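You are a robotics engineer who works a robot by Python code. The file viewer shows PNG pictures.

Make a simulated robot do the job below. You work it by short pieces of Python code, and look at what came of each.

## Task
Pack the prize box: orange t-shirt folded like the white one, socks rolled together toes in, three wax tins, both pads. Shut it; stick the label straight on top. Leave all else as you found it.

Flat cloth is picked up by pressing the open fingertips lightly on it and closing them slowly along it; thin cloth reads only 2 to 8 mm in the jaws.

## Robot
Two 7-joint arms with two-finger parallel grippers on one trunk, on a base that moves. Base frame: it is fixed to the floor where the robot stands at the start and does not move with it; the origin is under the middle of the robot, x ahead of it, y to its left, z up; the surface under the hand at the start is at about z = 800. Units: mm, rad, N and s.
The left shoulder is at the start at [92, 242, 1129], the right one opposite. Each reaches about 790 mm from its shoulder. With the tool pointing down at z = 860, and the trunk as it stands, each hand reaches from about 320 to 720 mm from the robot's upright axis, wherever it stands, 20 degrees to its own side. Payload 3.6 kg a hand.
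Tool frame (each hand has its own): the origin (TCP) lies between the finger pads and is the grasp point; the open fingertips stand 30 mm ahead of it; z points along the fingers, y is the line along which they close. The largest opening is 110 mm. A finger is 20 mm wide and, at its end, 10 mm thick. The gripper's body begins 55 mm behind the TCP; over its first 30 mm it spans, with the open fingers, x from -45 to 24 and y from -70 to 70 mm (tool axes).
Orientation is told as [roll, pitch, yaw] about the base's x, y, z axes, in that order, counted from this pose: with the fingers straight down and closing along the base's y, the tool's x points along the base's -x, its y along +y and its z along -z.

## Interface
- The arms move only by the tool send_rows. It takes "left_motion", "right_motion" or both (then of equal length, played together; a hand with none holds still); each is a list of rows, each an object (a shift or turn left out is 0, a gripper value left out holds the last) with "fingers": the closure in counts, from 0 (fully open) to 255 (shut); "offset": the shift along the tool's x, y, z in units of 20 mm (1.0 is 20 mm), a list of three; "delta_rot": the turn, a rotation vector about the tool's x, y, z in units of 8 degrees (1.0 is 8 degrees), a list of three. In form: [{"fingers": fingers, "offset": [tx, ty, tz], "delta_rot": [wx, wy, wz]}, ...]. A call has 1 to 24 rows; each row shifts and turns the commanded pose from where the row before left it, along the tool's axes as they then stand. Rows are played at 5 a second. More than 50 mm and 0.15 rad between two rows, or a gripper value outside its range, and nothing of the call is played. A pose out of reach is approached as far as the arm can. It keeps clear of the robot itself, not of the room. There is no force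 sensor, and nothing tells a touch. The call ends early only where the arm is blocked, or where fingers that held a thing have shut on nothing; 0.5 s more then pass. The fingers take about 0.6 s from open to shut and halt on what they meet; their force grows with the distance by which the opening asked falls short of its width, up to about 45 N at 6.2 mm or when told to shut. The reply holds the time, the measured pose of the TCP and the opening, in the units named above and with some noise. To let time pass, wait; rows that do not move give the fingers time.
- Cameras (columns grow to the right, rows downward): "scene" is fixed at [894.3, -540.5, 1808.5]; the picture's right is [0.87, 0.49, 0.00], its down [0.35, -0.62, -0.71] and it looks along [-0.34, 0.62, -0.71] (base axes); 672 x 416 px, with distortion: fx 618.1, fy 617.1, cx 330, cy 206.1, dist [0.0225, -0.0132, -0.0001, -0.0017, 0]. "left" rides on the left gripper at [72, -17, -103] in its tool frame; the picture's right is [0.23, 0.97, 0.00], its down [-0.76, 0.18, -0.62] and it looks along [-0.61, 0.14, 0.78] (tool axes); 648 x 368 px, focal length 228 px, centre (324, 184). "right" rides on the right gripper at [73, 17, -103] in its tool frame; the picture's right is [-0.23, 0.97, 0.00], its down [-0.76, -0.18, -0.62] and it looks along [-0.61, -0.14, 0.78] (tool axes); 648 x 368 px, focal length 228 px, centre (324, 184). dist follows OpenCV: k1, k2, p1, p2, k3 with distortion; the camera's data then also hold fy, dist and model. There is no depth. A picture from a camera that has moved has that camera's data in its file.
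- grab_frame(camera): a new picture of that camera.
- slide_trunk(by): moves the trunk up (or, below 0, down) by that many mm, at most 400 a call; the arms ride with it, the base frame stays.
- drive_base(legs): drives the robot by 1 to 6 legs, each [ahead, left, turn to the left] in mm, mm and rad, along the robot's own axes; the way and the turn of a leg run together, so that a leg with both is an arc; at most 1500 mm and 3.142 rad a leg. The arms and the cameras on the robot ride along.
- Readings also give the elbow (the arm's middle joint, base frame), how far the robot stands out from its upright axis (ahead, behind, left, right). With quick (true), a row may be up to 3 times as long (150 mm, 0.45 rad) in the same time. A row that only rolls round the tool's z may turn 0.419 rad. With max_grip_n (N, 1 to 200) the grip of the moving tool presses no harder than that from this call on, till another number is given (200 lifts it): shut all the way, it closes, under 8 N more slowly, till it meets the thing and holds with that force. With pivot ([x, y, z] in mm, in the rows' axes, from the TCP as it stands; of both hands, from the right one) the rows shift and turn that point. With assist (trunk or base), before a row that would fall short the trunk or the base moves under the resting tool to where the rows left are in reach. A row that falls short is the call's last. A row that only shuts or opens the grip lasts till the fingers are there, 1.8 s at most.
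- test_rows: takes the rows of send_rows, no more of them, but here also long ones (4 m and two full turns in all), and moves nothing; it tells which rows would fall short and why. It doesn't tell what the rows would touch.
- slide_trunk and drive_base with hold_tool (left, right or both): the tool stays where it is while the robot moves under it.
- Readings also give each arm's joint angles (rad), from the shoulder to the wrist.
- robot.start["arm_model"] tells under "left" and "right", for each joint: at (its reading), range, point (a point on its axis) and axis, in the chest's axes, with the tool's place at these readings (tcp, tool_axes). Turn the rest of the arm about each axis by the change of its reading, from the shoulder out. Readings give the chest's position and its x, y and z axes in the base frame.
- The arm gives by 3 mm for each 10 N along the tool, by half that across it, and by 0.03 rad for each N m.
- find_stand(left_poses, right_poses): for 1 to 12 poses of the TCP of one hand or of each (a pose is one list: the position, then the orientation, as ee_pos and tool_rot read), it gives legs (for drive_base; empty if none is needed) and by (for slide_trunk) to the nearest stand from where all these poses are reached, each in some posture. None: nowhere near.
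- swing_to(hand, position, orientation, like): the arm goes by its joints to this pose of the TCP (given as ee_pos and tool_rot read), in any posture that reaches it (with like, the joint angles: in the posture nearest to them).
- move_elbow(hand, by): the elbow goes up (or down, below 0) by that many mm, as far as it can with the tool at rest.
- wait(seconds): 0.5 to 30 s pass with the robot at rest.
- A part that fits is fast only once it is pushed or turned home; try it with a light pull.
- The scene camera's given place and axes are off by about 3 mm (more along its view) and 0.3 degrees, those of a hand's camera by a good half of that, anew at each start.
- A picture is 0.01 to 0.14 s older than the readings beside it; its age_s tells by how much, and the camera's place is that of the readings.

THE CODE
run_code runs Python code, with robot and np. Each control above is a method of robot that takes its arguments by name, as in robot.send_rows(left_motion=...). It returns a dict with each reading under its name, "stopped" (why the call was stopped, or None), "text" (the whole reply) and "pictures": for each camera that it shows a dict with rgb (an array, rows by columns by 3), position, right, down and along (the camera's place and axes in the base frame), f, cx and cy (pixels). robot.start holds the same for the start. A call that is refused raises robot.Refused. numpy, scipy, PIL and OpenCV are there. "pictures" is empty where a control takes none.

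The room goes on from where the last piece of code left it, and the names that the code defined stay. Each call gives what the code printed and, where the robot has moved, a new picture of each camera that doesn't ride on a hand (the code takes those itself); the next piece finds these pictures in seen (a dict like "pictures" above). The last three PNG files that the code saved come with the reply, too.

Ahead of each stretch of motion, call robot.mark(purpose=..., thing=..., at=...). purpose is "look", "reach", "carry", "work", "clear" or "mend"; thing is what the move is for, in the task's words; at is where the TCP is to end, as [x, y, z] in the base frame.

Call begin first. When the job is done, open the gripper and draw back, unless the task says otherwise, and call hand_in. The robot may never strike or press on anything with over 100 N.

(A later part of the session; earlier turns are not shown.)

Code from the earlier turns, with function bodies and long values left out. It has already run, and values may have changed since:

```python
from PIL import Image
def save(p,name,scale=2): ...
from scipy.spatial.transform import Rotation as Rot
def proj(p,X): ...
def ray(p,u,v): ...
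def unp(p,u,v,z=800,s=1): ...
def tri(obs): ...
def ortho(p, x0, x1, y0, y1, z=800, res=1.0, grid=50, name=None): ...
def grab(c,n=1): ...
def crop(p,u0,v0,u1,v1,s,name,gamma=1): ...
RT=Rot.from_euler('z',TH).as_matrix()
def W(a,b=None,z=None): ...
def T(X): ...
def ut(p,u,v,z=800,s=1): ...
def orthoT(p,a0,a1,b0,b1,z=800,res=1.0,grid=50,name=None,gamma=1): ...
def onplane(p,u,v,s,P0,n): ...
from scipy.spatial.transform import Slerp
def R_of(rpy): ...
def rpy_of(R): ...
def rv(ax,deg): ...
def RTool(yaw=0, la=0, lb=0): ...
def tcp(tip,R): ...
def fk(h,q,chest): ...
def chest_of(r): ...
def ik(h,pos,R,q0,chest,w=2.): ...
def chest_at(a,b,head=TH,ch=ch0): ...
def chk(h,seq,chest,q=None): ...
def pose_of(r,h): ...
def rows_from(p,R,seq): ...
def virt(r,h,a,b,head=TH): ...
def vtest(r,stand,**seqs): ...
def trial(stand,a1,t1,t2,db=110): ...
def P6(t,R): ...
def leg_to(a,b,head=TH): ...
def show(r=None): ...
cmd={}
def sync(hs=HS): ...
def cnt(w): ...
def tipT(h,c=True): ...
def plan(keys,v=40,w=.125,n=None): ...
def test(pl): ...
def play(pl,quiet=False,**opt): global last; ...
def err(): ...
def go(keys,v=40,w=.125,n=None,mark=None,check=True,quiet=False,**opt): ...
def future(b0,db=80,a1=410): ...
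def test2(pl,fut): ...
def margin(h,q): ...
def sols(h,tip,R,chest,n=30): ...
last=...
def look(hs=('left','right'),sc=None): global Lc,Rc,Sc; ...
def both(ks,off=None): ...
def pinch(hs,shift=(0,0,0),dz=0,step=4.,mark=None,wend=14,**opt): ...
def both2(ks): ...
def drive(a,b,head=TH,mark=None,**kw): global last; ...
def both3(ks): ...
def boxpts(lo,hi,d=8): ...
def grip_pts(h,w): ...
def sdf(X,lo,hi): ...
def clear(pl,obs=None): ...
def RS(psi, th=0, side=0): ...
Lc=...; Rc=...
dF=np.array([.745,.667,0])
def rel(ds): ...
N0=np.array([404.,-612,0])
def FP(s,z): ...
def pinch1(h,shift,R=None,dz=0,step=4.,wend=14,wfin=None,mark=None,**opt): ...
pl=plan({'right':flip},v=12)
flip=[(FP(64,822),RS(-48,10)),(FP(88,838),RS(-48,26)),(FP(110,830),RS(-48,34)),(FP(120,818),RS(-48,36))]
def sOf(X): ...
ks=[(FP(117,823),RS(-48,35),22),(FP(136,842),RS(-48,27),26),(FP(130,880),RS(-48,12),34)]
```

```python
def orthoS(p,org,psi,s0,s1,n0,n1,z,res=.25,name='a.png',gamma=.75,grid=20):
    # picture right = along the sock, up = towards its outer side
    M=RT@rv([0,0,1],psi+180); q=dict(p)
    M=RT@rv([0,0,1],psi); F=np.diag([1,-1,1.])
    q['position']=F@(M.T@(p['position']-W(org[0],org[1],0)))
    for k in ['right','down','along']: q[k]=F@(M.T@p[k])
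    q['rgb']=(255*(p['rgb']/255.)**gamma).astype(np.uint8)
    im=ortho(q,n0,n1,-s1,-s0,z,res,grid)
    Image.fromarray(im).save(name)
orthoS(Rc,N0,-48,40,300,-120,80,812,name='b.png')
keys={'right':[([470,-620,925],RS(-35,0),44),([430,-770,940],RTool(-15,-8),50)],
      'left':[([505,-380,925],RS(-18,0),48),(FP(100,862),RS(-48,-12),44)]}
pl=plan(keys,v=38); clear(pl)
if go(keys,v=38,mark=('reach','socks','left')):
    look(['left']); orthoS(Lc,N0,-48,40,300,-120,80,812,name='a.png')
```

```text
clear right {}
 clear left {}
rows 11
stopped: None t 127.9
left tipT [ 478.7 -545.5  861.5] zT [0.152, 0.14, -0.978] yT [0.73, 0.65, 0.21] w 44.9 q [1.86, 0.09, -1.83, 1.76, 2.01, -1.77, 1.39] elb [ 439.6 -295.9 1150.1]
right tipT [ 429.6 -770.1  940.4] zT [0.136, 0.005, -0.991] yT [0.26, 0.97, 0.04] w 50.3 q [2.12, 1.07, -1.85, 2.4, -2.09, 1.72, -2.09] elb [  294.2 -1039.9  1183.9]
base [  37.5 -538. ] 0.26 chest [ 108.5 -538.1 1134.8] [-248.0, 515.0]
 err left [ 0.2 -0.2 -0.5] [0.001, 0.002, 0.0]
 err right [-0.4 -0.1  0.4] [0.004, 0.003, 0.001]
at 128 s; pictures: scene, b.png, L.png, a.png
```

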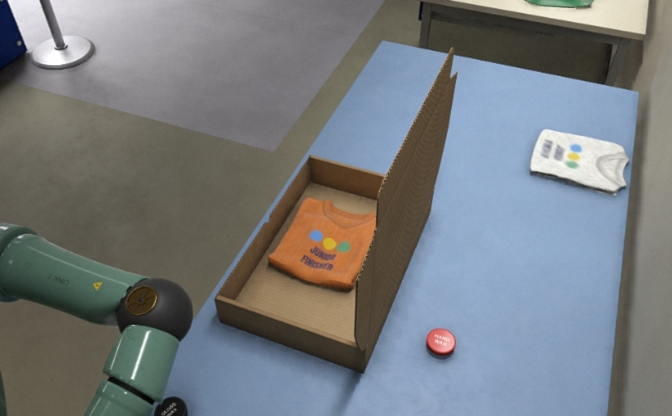

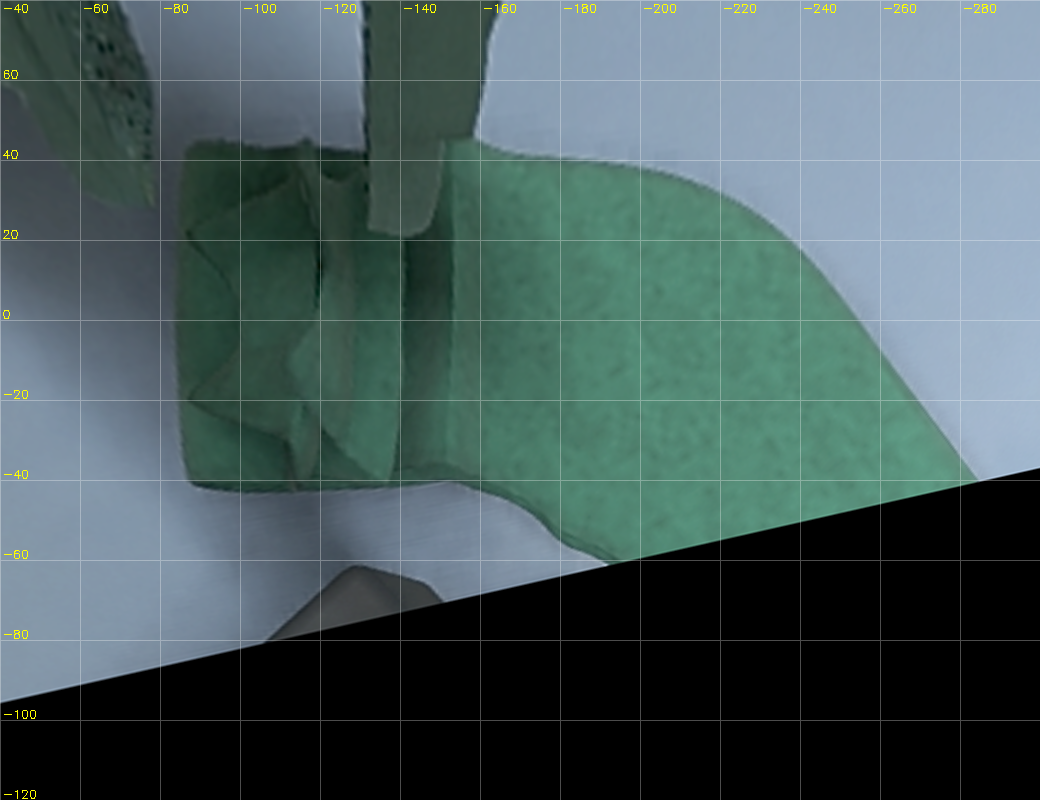

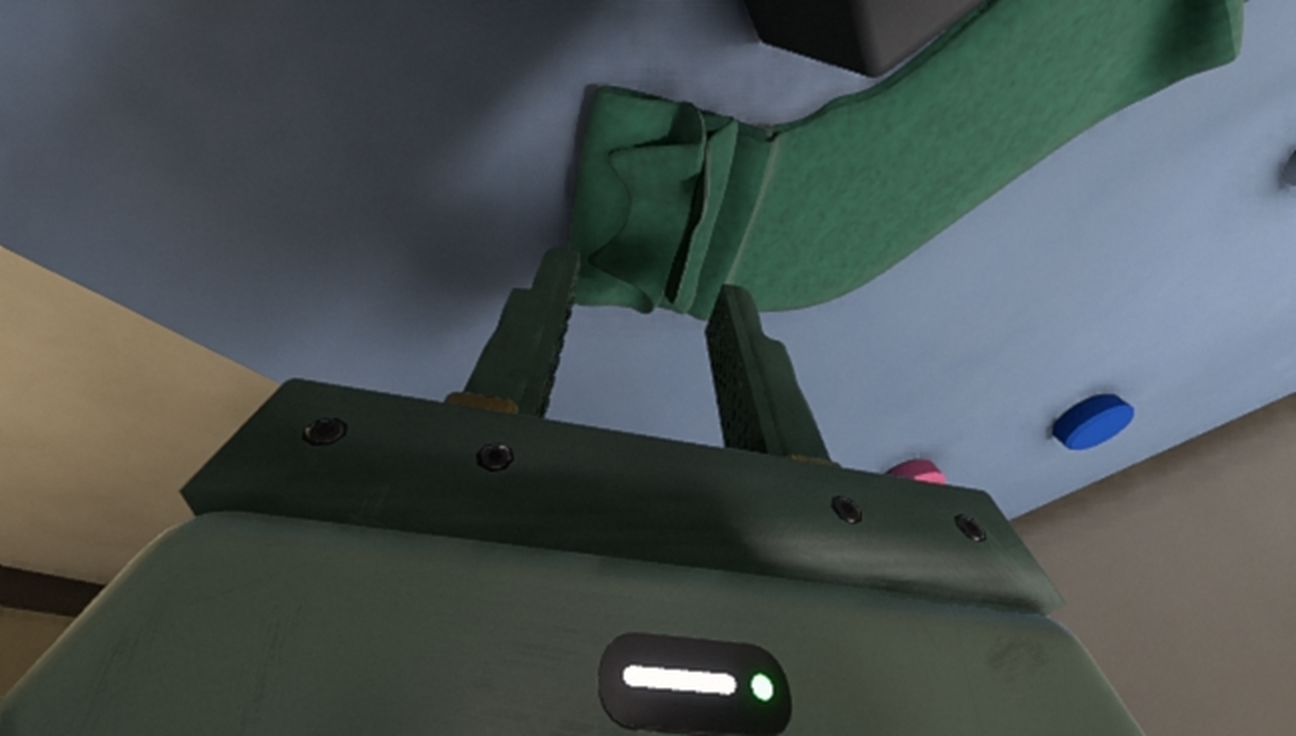

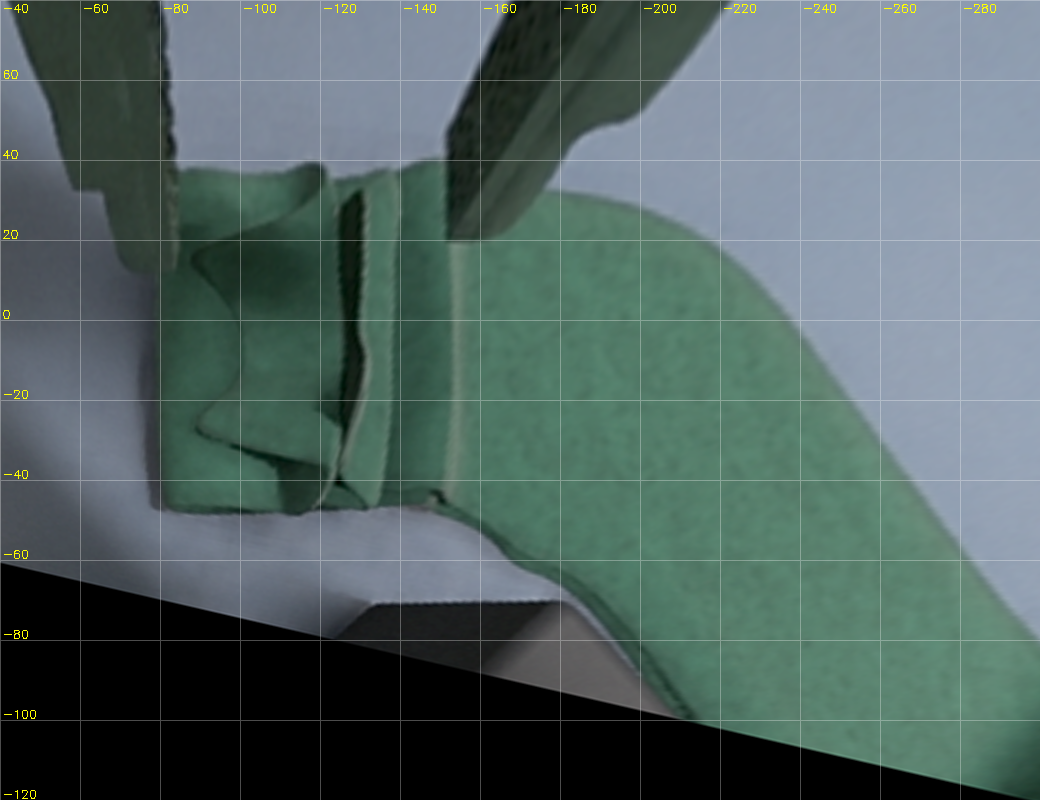

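```python
nF=np.array([.667,-.745,0])
def FP(s,z,n=0): return N0+s*dF+n*nF+[0,0,z]
flip=[(FP(108,822,-7),RS(-45,12)),(FP(135,846,-12),RS(-38,34)),(FP(168,843,-20),RS(-28,46)),(FP(192,826,-27),RS(-22,50))]
keys={'left':[(FP(87,825,-5),RS(-48,-12),28),(FP(88,802,-5),RS(-48,-12),28)]}
pl=plan(keys,v=[18,8]); print(test2(pl,{'left':flip})); clear({'left':[(tcp(t,R),R,240) for t,R in flip]})
go(keys,v=[18,8],mark=('reach','socks'))
look(['left']); crop(Lc,220,20,460,220,5,'a.png',.7)
```

```text
every row is in reach
 clear left {'fing-table': (16, 3)}
rows 8
stopped: None t 129.9
left tipT [ 466.  -550.4  803. ] zT [0.151, 0.143, -0.978] yT [0.73, 0.65, 0.21] w 27.9 q [1.74, 0.05, -1.9, 1.74, 1.86, -1.7, 1.41] elb [ 439.2 -307.  1111.8]
right tipT [ 429.2 -770.   940.2] zT [0.138, 0.004, -0.99] yT [0.26, 0.97, 0.04] w 50.3 q [2.12, 1.07, -1.85, 2.4, -2.09, 1.72, -2.09] elb [  294.2 -1039.9  1183.9]
base [  37.5 -538. ] 0.26 chest [ 107.6 -538.4 1134.9] [-248.0, 515.0]
 err left [-0.2 -0.8  1. ] [0.003, 0.004, 0.0]
 err right [-0.8 -0.   0.2] [0.004, 0.001, 0.001]
at 130 s; pictures: scene, L.png, a.png
```

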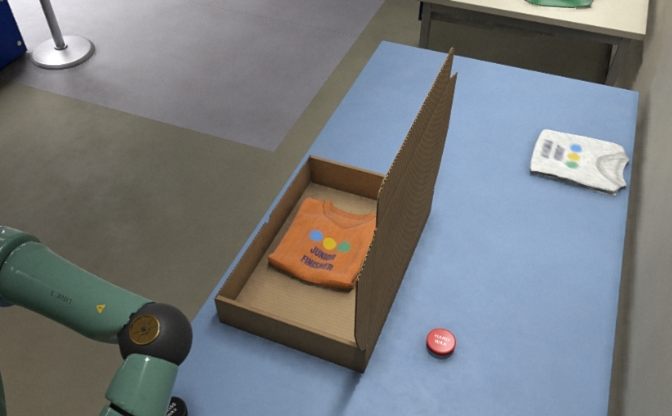

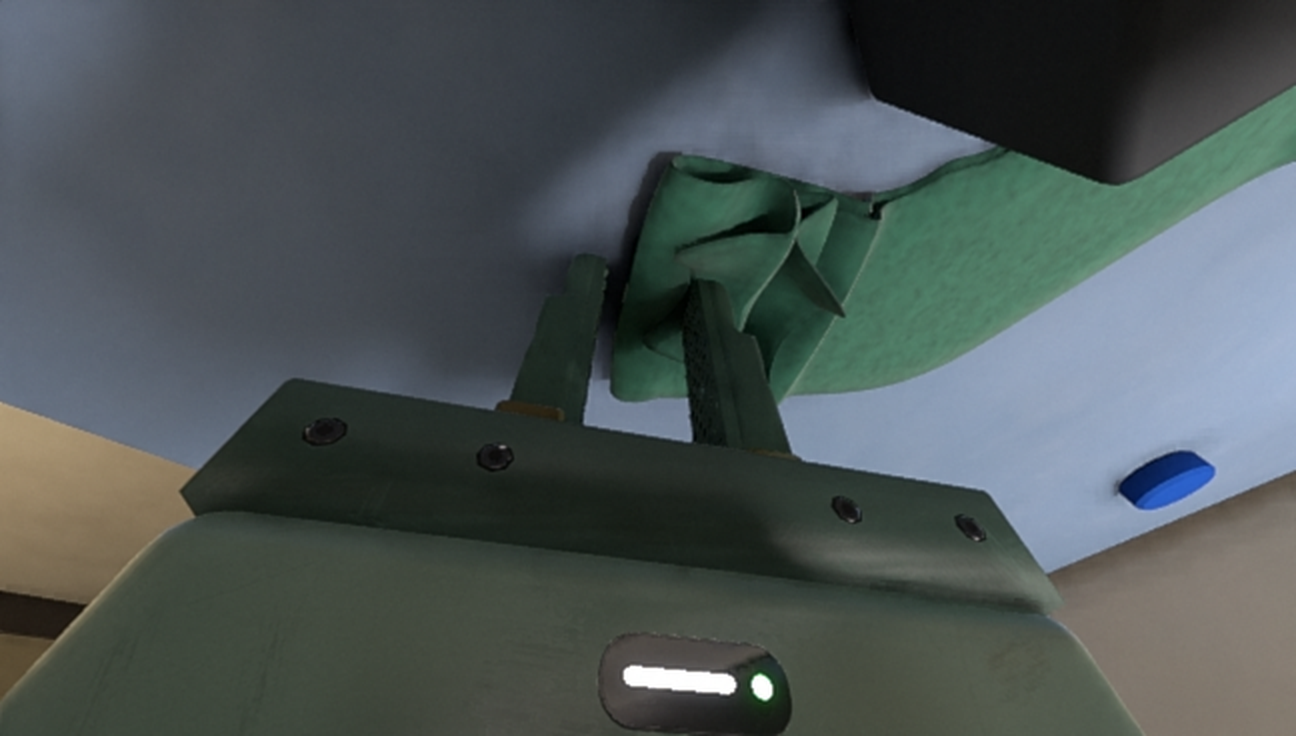

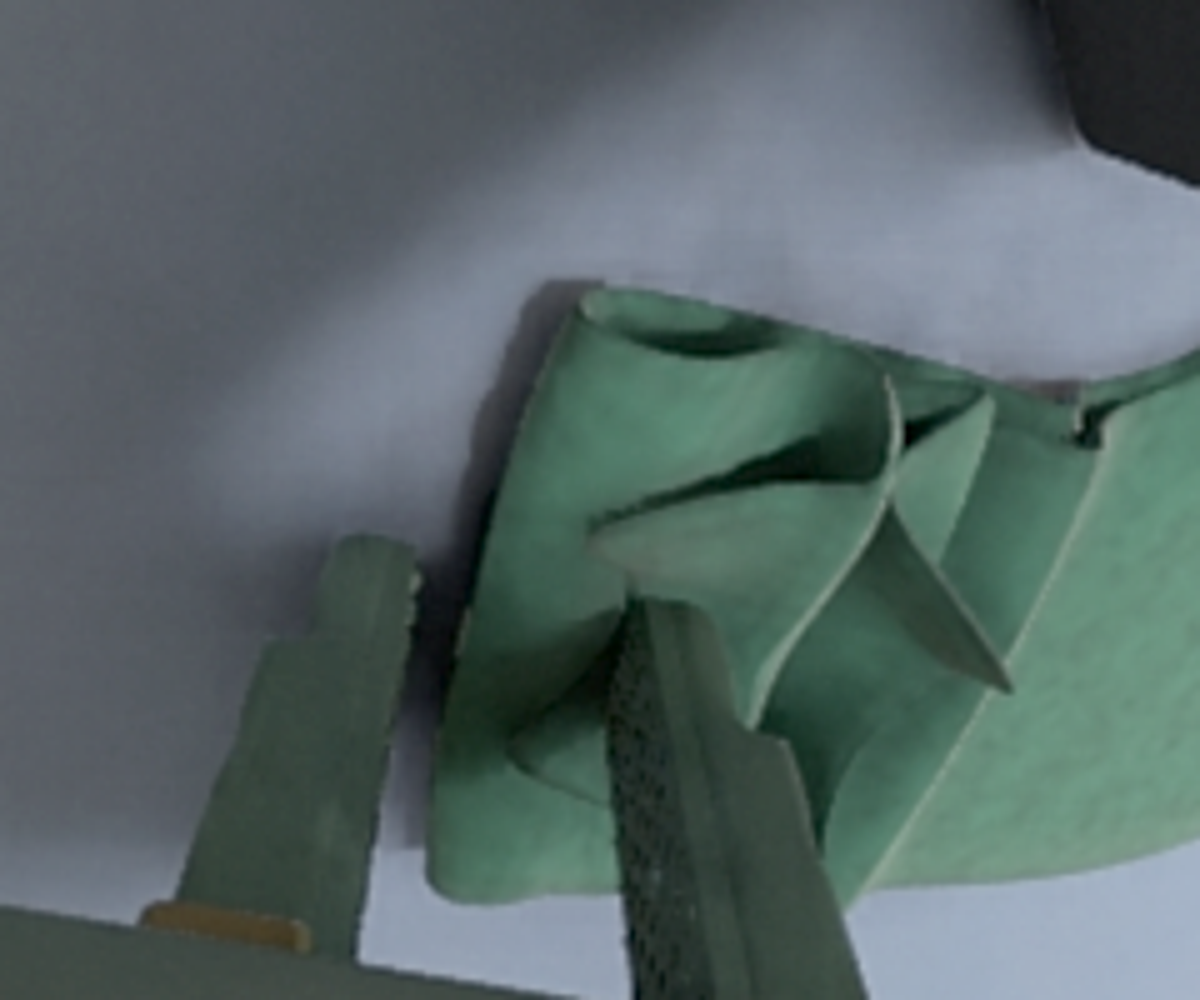

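```python
yT=T(cmd['left'][1][:,1])
pinch1('left',10*yT+[0,0,-.8],wend=16,mark=('work','socks'))
Lc=grab('left',2); crop(Lc,220,20,460,220,5,'a.png',.7)
if last['left_width']>4:
    go({'left':flip[:2]},v=12,mark=('work','socks'))
    Lc=grab('left',2); crop(Lc,200,20,440,220,5,'b.png',.7)
```

```text
rows 7
stopped: None t 131.6
left tipT [ 473.5 -543.5  804.9] zT [0.157, 0.136, -0.978] yT [0.73, 0.66, 0.21] w 3.1 q [1.73, 0.08, -1.88, 1.74, 1.85, -1.71, 1.4] elb [ 439.3 -297.9 1109.1]
right tipT [ 429.3 -770.   940.2] zT [0.138, 0.004, -0.99] yT [0.26, 0.97, 0.04] w 50.3 q [2.12, 1.07, -1.85, 2.4, -2.09, 1.72, -2.09] elb [  294.2 -1039.9  1183.9]
base [  37.5 -538.1] 0.26 chest [ 107.8 -538.4 1134.8] [-248.0, 515.0]
 err left [ 0.  -0.5  1.6] [-0.003, -0.002, 0.0]
 err right [-0.7 -0.   0.2] [0.004, 0.001, 0.001]
at 132 s; pictures: scene, a.png
```

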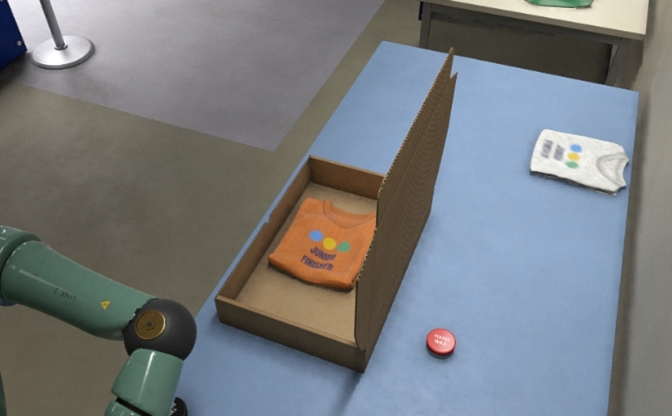

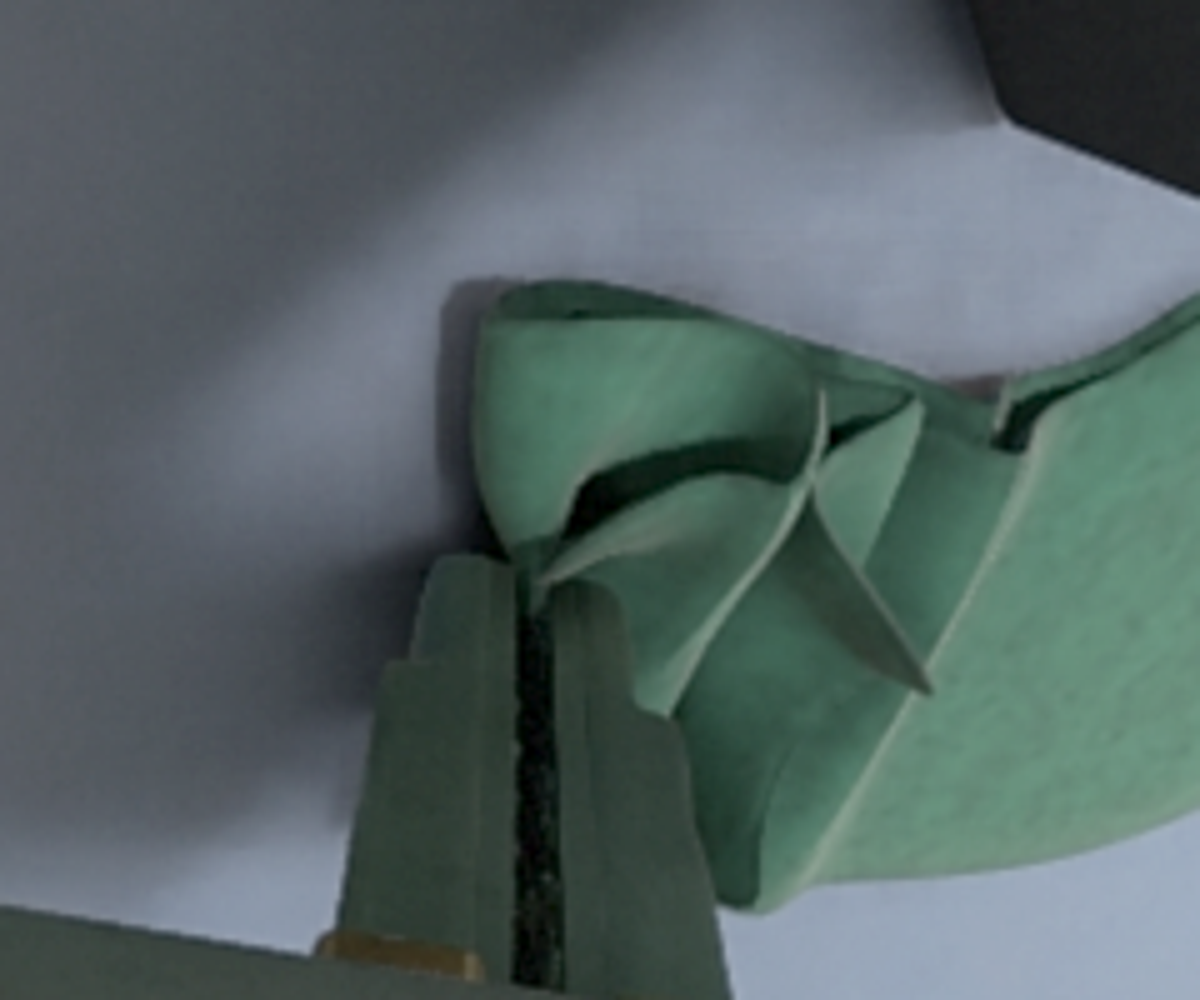

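```python
go({'left':flip[:2]},v=12,mark=('work','socks'))
Lc=grab('left',2); crop(Lc,200,0,440,200,5,'b.png',.7); Rc=grab('right',2); save(Rc,'R.png')
```

```text
rows 9
stopped: None t 134.5
left tipT [ 496.8 -512.9  846.1] zT [-0.344, -0.442, -0.828] yT [0.51, 0.65, -0.56] w 2.7 q [1.5, 0.48, -1.5, 1.54, 2.35, -1.54, 0.75] elb [ 407.3 -179.2 1054.9]
right tipT [ 429.5 -770.1  940.1] zT [0.136, 0.005, -0.991] yT [0.26, 0.97, 0.04] w 50.3 q [2.12, 1.07, -1.85, 2.4, -2.09, 1.72, -2.09] elb [  294.2 -1039.9  1183.9]
base [  37.5 -538. ] 0.26 chest [ 108.4 -538.1 1134.7] [-248.0, 515.0]
 err left [0.2 0.1 0.1] [-0.004, -0.002, -0.004]
 err right [-0.5 -0.1  0.1] [0.004, 0.003, 0.001]
at 135 s; pictures: scene, b.png, R.png
```

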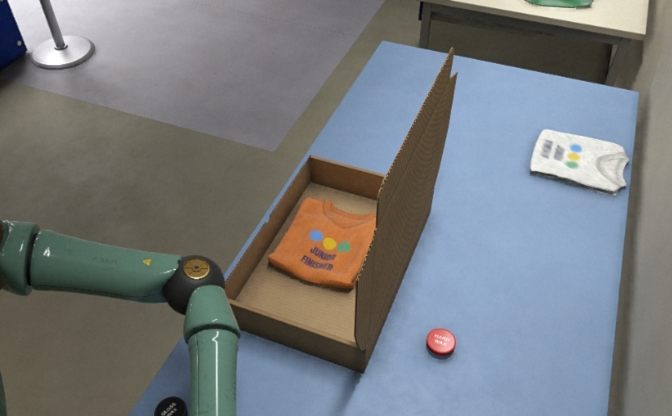

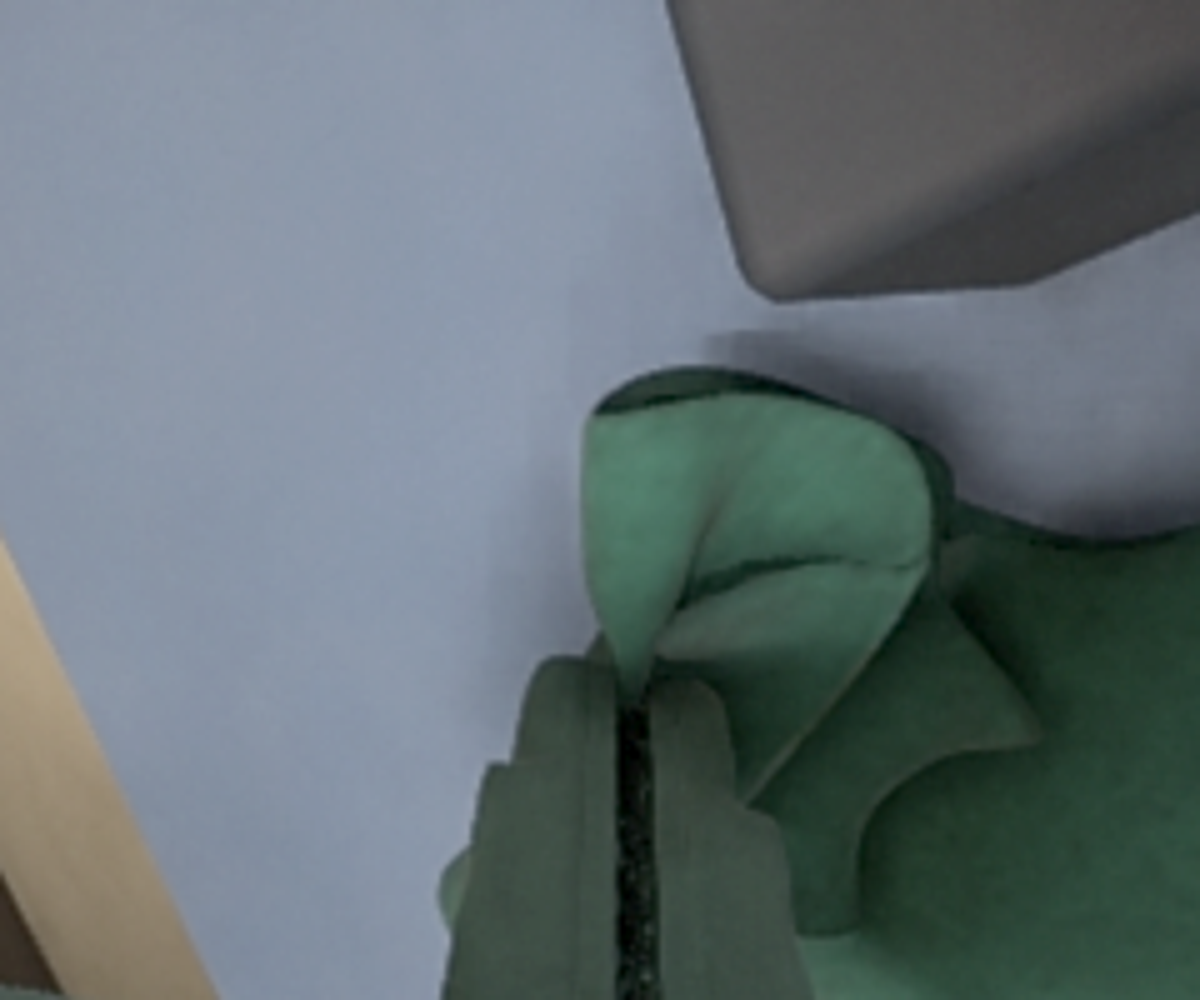

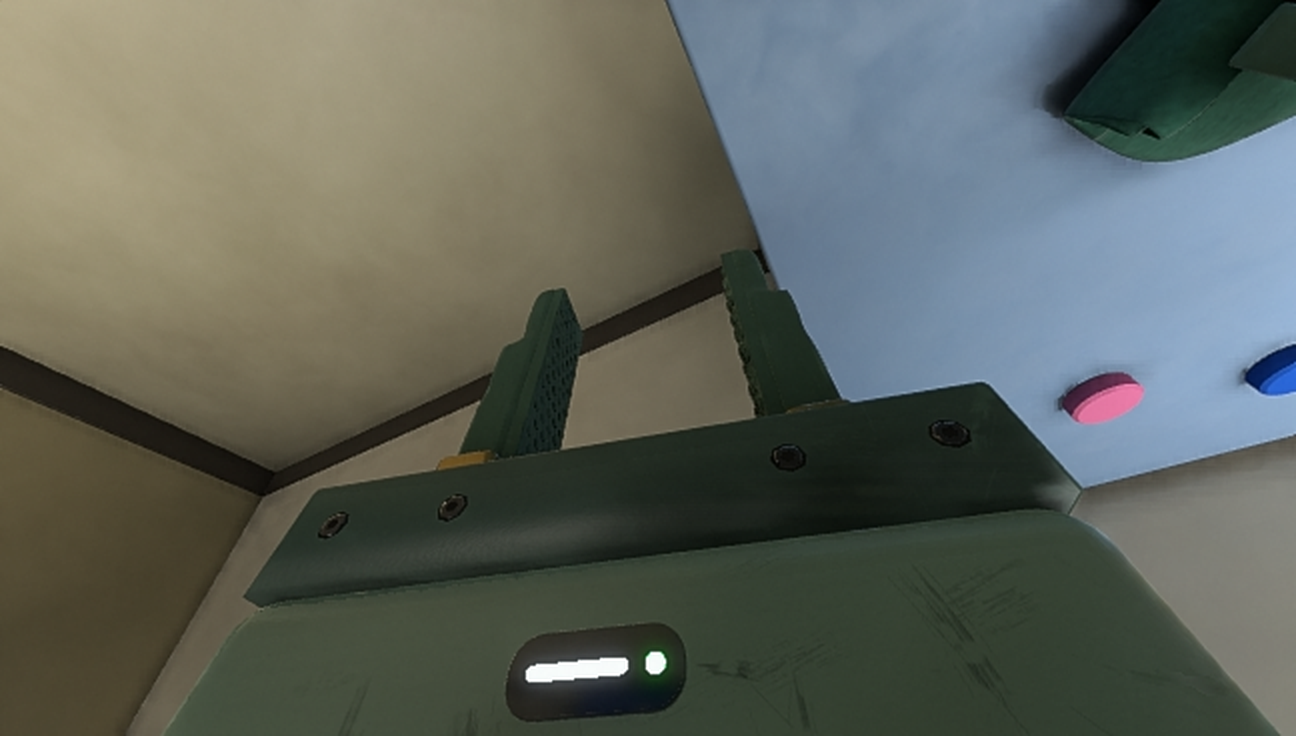

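```python
ks=[(FP(172,843,-21),RS(-28,46)),(FP(198,827,-29),RS(-22,50))]
go({'left':ks},v=12,mark=('work','socks'))
Lc=grab('left',2); crop(Lc,180,0,460,220,4,'b.png',.7); Rc=grab('right',2); crop(Rc,480,0,648,120,7,'c.png',.6)
```

```text
rows 8
stopped: None t 137.1
left tipT [ 532.1 -458.8  827.3] zT [-0.283, -0.711, -0.644] yT [0.24, 0.6, -0.76] w 2.7 q [1.3, 0.65, -1.35, 1.42, 2.5, -1.43, 0.55] elb [ 366. -130. 1017.]
right tipT [ 429.6 -770.   940.1] zT [0.136, 0.004, -0.991] yT [0.26, 0.97, 0.04] w 50.3 q [2.12, 1.07, -1.85, 2.4, -2.09, 1.72, -2.09] elb [  294.2 -1039.9  1183.9]
base [  37.5 -538. ] 0.26 chest [ 108.3 -538.  1134.7] [-248.0, 515.0]
 err left [-0.1 -0.5  0.3] [0.001, -0.002, 0.004]
 err right [-0.4  0.   0.1] [0.004, 0.003, 0.001]
at 137 s; pictures: scene, b.png, c.png
```

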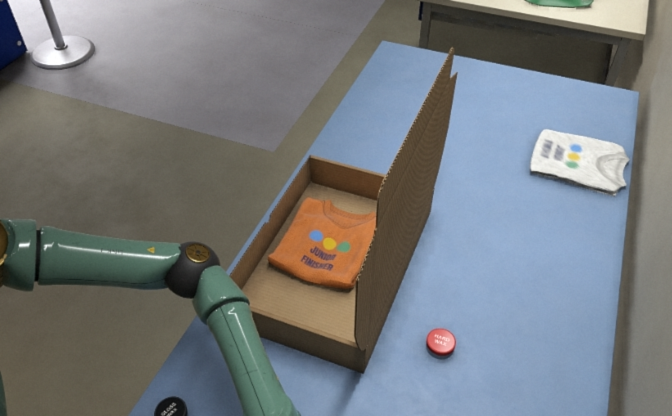

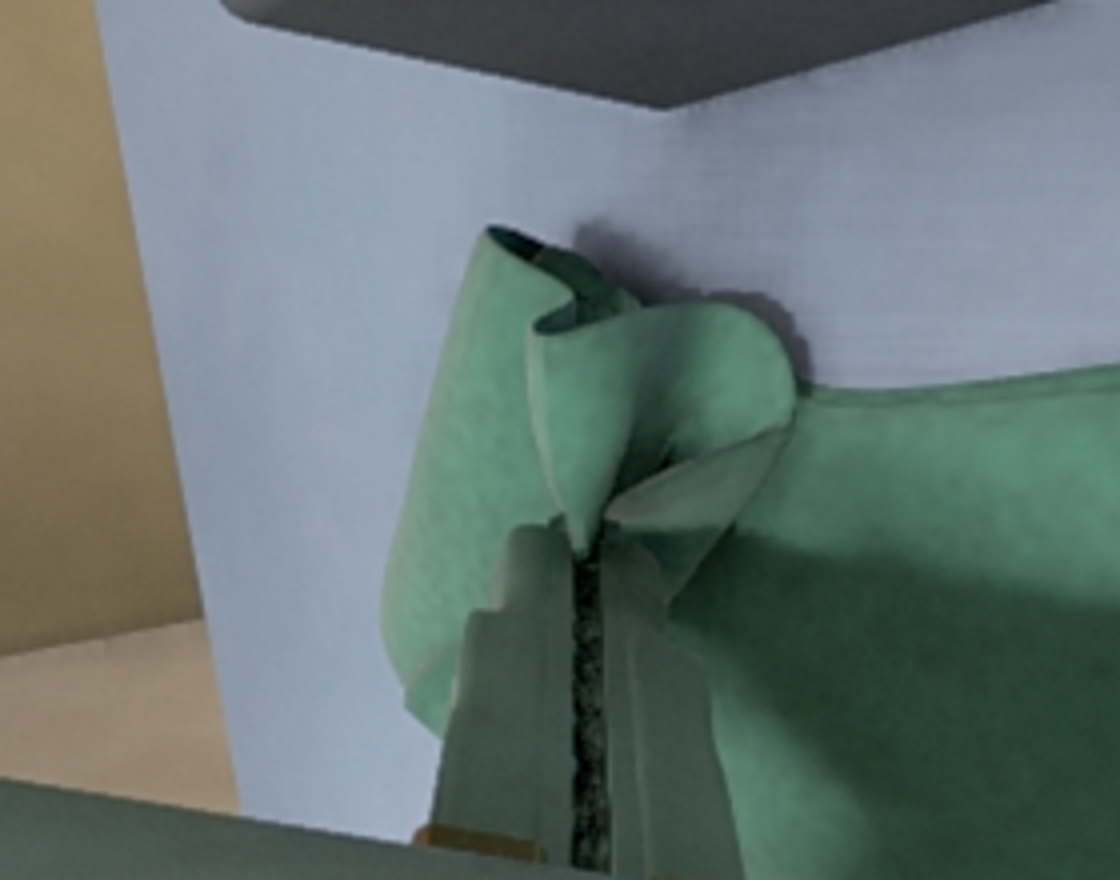

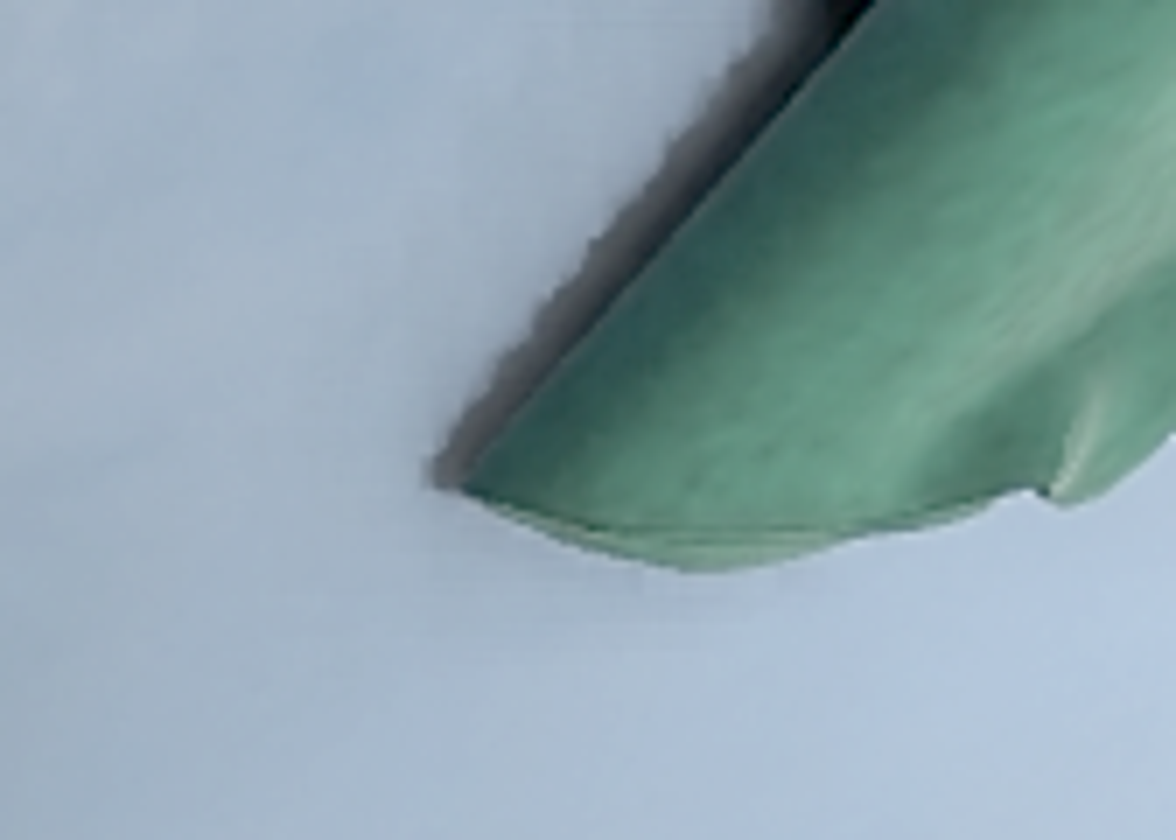

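```python
orthoT(Lc,430,640,-560,-330,z=803,res=.25,grid=20,name='a.png',gamma=.7); orthoT(Lc,430,640,-560,-330,z=822,res=.25,grid=20,name='b.png',gamma=.7);
```

```text
at 137 s; pictures: a.png, b.png
```

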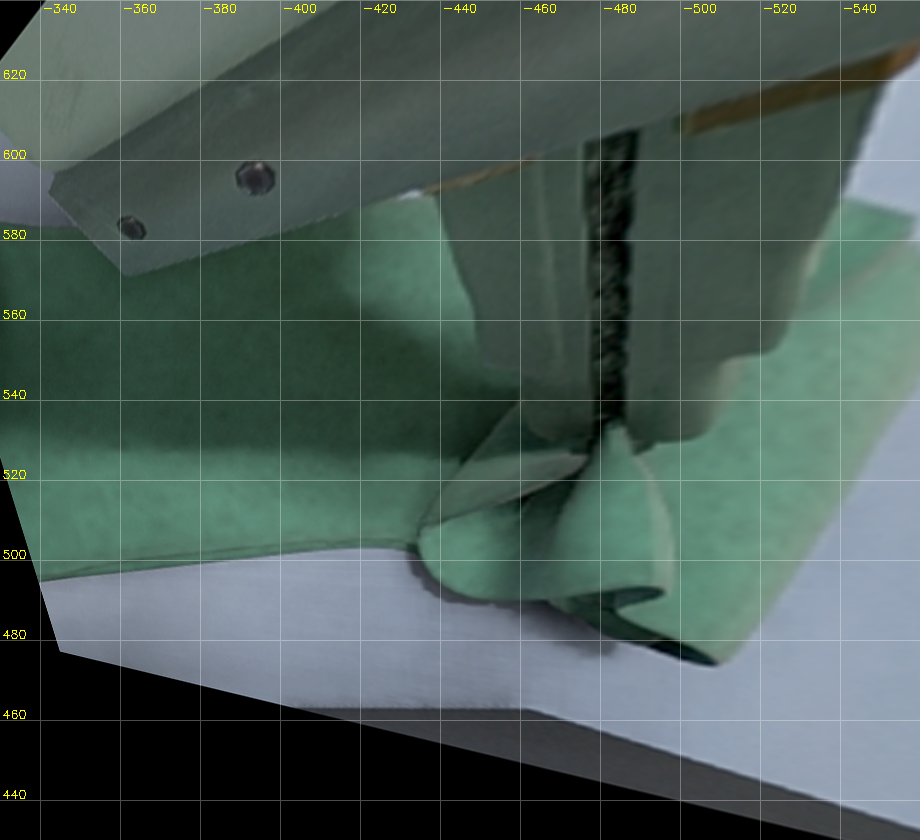

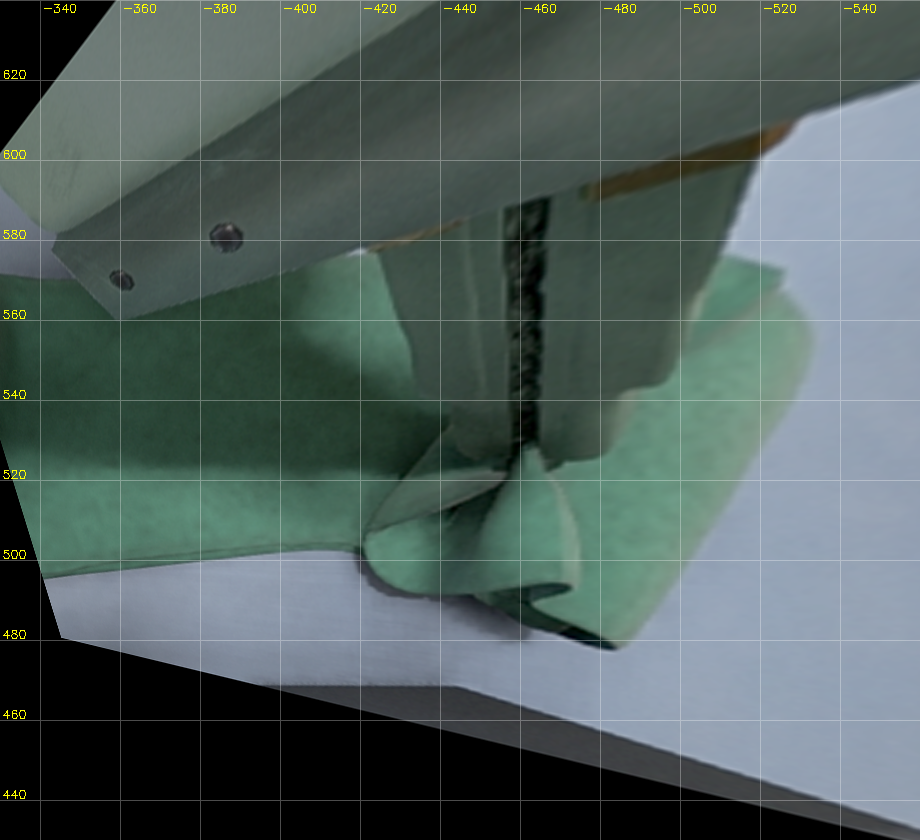

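```python
go({'left':[([543,-432,826],RS(-14,52))]},v=10,mark=('work','socks'))
Lc=grab('left',2); crop(Lc,180,0,460,220,4,'b.png',.7)
```

```text
rows 5
stopped: None t 138.8
left tipT [ 543.4 -432.8  826.5] zT [-0.192, -0.763, -0.617] yT [0.15, 0.6, -0.79] w 2.7 q [1.25, 0.74, -1.31, 1.45, 2.49, -1.34, 0.54] elb [ 347.7 -106.5 1015. ]
right tipT [ 429.6 -770.1  940. ] zT [0.136, 0.004, -0.991] yT [0.26, 0.97, 0.04] w 50.3 q [2.12, 1.07, -1.85, 2.4, -2.09, 1.72, -2.09] elb [  294.2 -1039.9  1183.9]
base [  37.5 -538. ] 0.26 chest [ 108.4 -538.1 1134.7] [-248.0, 515.0]
 err left [ 0.4 -0.8  0.5] [0.002, 0.002, -0.0]
 err right [-0.4 -0.1 -0. ] [0.004, 0.003, 0.001]
at 139 s; pictures: scene, b.png
```

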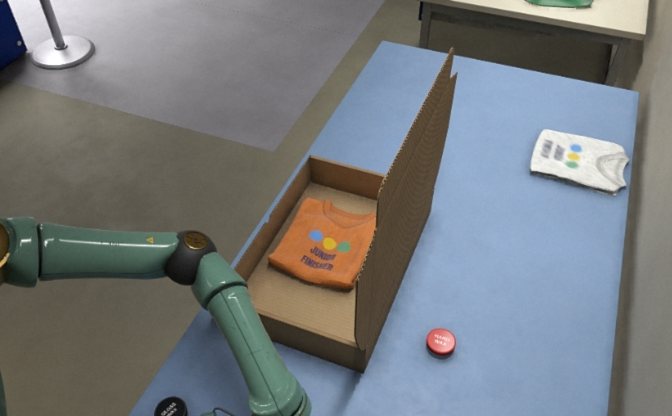

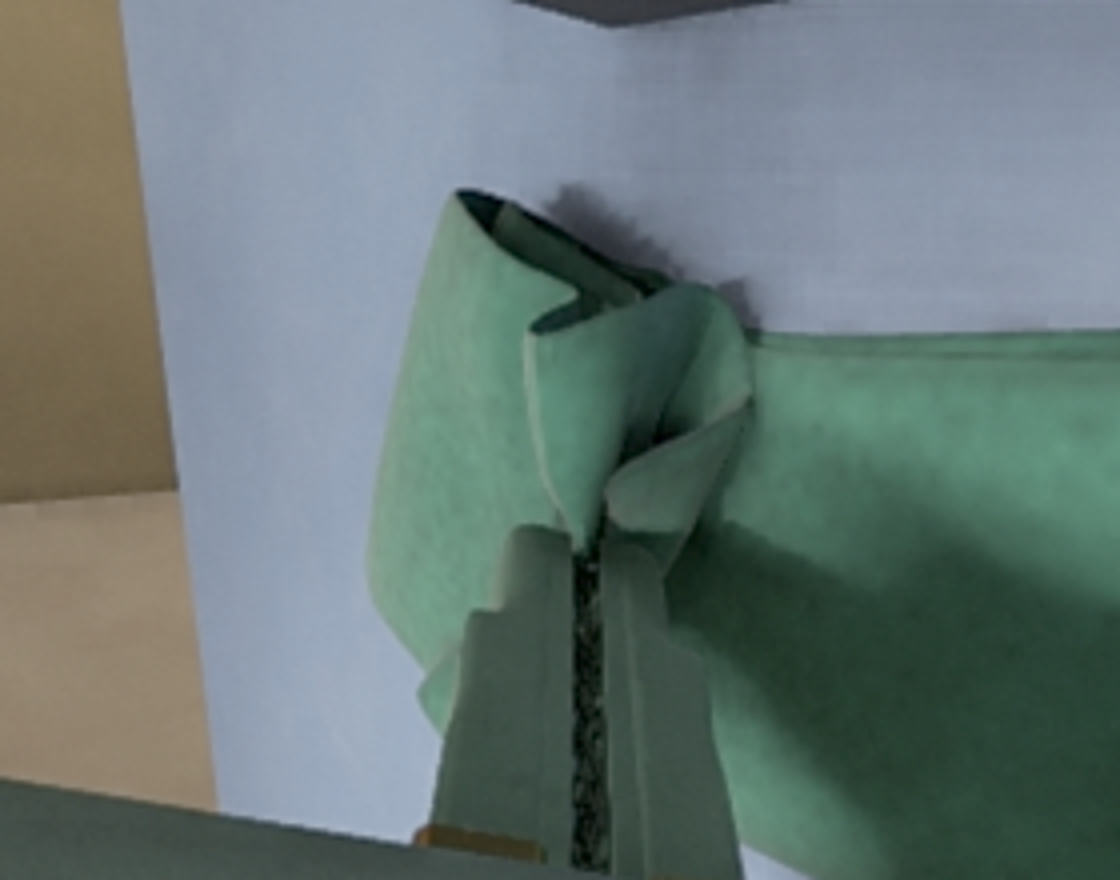

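```python
def release_back(tipnext,Rnext,wnext,mark=('reach','socks'),wopen=20,out=20):
    t=tipT('left'); R=cmd['left'][1]; y=T(R[:,1]); z=T(R[:,2]); w0=last['left_width']
    t1=t-y*(wopen-w0)/2; t2=t1-z*out+[0,0,4]
    Rm=Slerp([0,1],Rot.from_matrix([R,Rnext]))([.12,.55]).as_matrix()
    t3=(t2+np.array(tipnext))/2; t3[2]=max(t2[2],tipnext[2])+8
    return go({'left':[(t1,R,wopen),(t2,Rm[0],wopen+4),(t3,Rm[1],wnext),(tipnext,Rnext,wnext)]},v=[6,12,25,25],mark=mark)
release_back([537,-485,868],RS(-22,-14),40)
look(['left']); orthoT(Lc,430,640,-560,-300,z=815,res=.25,grid=20,name='a.png',gamma=.7); crop(Lc,200,0,460,200,4,'b.png',.7)
```

```text
rows 14
stopped: None t 142.1
left tipT [ 537.2 -485.   867.7] zT [0.09, 0.228, -0.969] yT [0.36, 0.9, 0.25] w 40.5 q [1.87, 0.18, -1.86, 1.6, 2.11, -1.83, 1.61] elb [ 438.1 -266.5 1154.9]
right tipT [ 429.7 -769.9  940.1] zT [0.136, 0.004, -0.991] yT [0.26, 0.97, 0.04] w 50.3 q [2.12, 1.07, -1.85, 2.4, -2.09, 1.72, -2.09] elb [  294.2 -1039.9  1183.9]
base [  37.5 -538. ] 0.26 chest [ 108.4 -538.  1134.7] [-248.0, 515.0]
 err left [ 0.2 -0.  -0.3] [0.004, 0.0, 0.002]
 err right [-0.3  0.1  0.1] [0.004, 0.003, 0.001]
at 142 s; pictures: scene, L.png, a.png, b.png
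```

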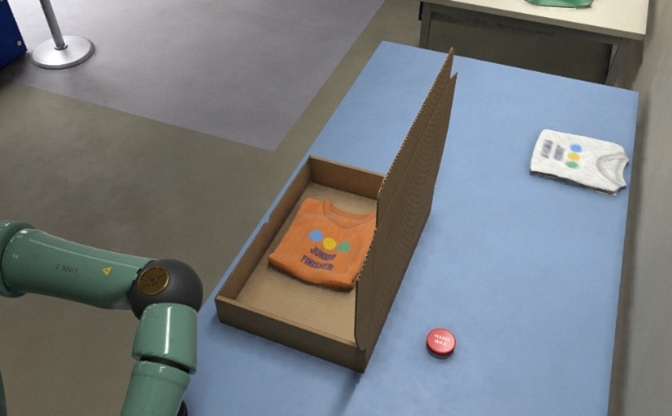

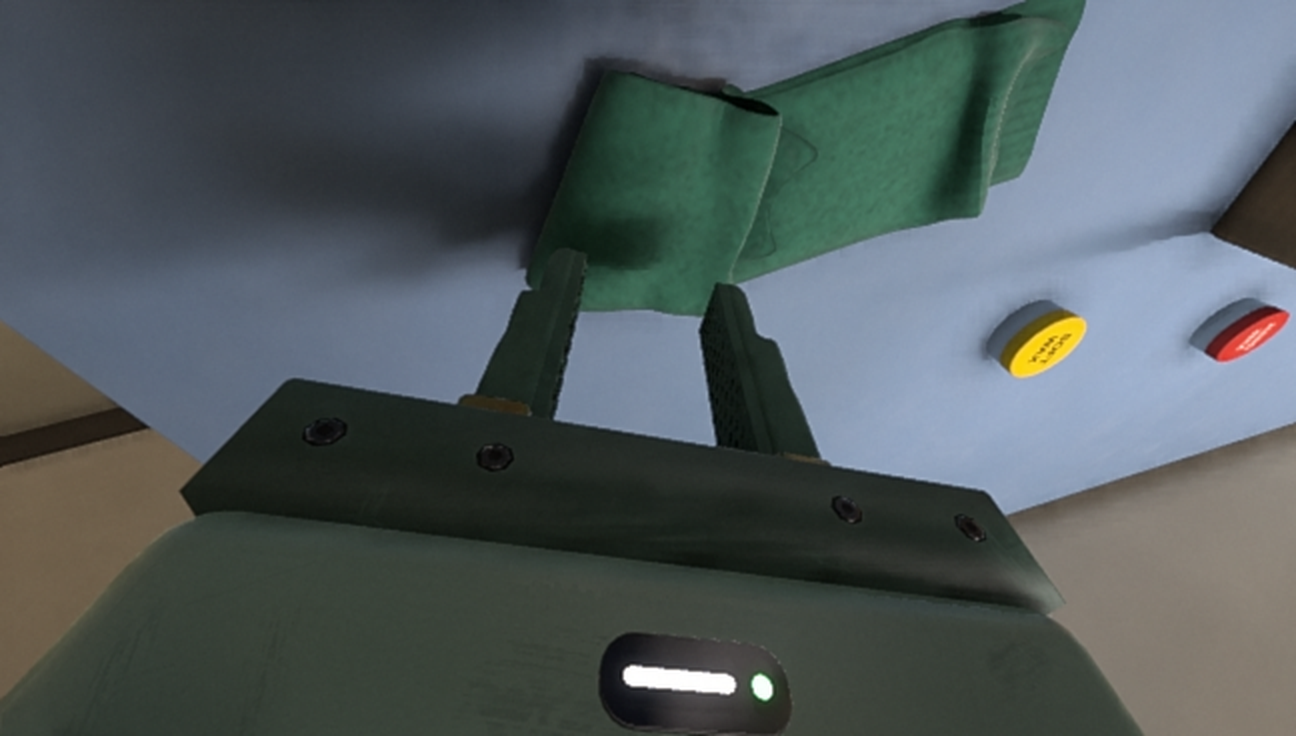

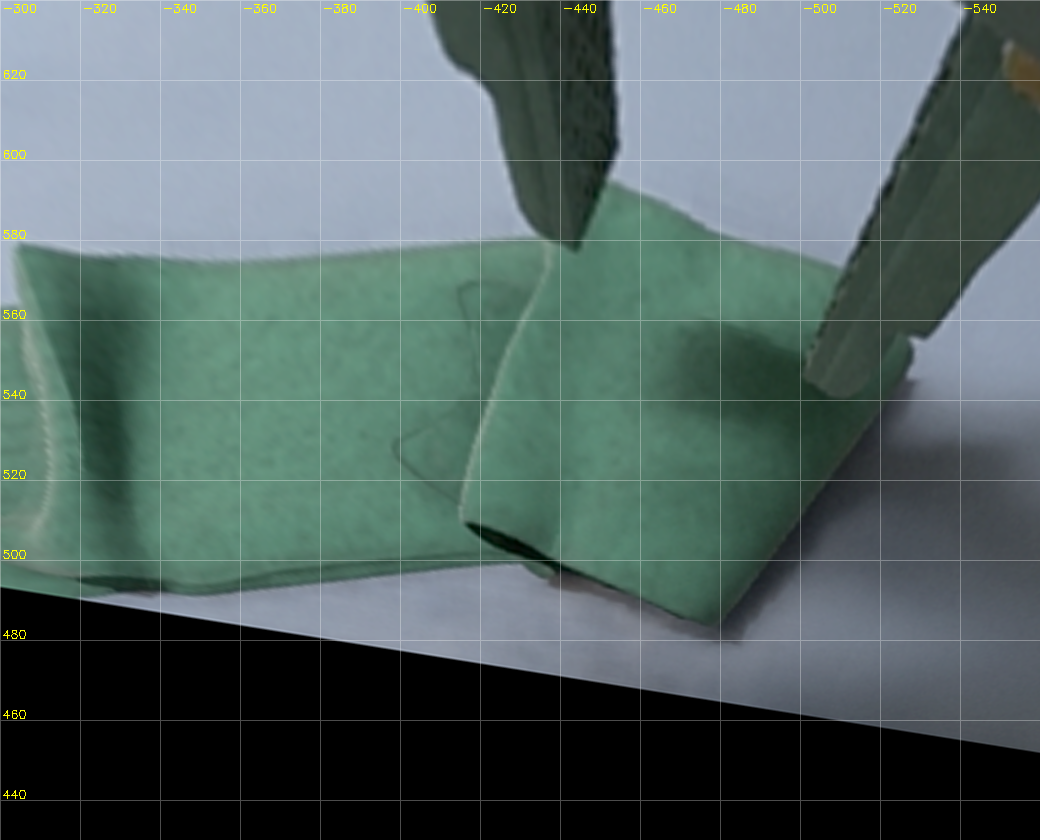

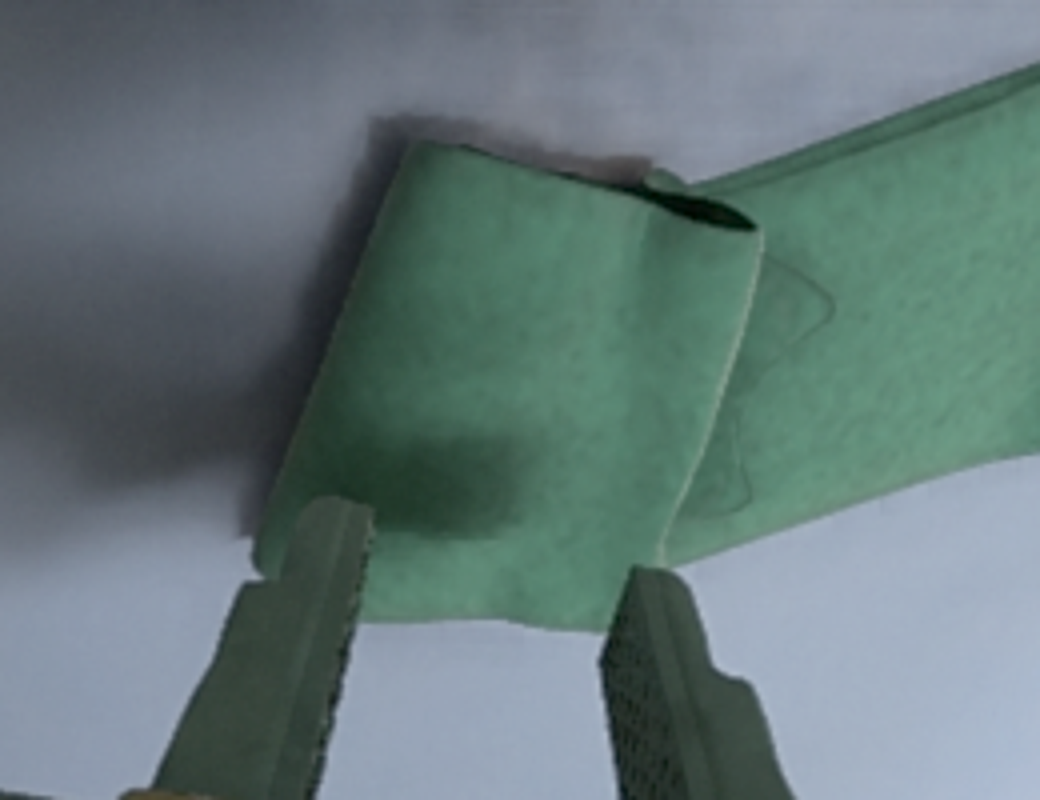

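```python
keys={'left':[([535,-471,832],RS(-24,-5),88),([535,-470,800],RS(-24,-3),88)]}
pl=plan(keys,v=[14,9]); clear(pl)
go(keys,v=[14,9],mark=('reach','socks'))
look(['left'])
```

```text
clear left {'fing-table': (-3, 8)}
rows 9
stopped: None t 144.2
left tipT [ 534.6 -470.4  800.8] zT [0.021, 0.053, -0.998] yT [0.41, 0.91, 0.06] w 87.4 q [1.67, 0.33, -1.79, 1.62, 1.92, -1.64, 1.39] elb [ 428.4 -221.1 1093.9]
right tipT [ 429.4 -770.1  940.2] zT [0.138, 0.003, -0.99] yT [0.26, 0.97, 0.04] w 50.3 q [2.12, 1.07, -1.85, 2.4, -2.09, 1.72, -2.09] elb [  294.2 -1039.9  1183.9]
base [  37.5 -538. ] 0.26 chest [ 108.1 -538.2 1134.8] [-248.0, 515.0]
 err left [-0.4 -0.4  0.8] [0.005, -0.0, -0.002]
 err right [-0.6 -0.1  0.2] [0.003, 0.001, 0.001]
at 145 s; pictures: scene, L.png
```

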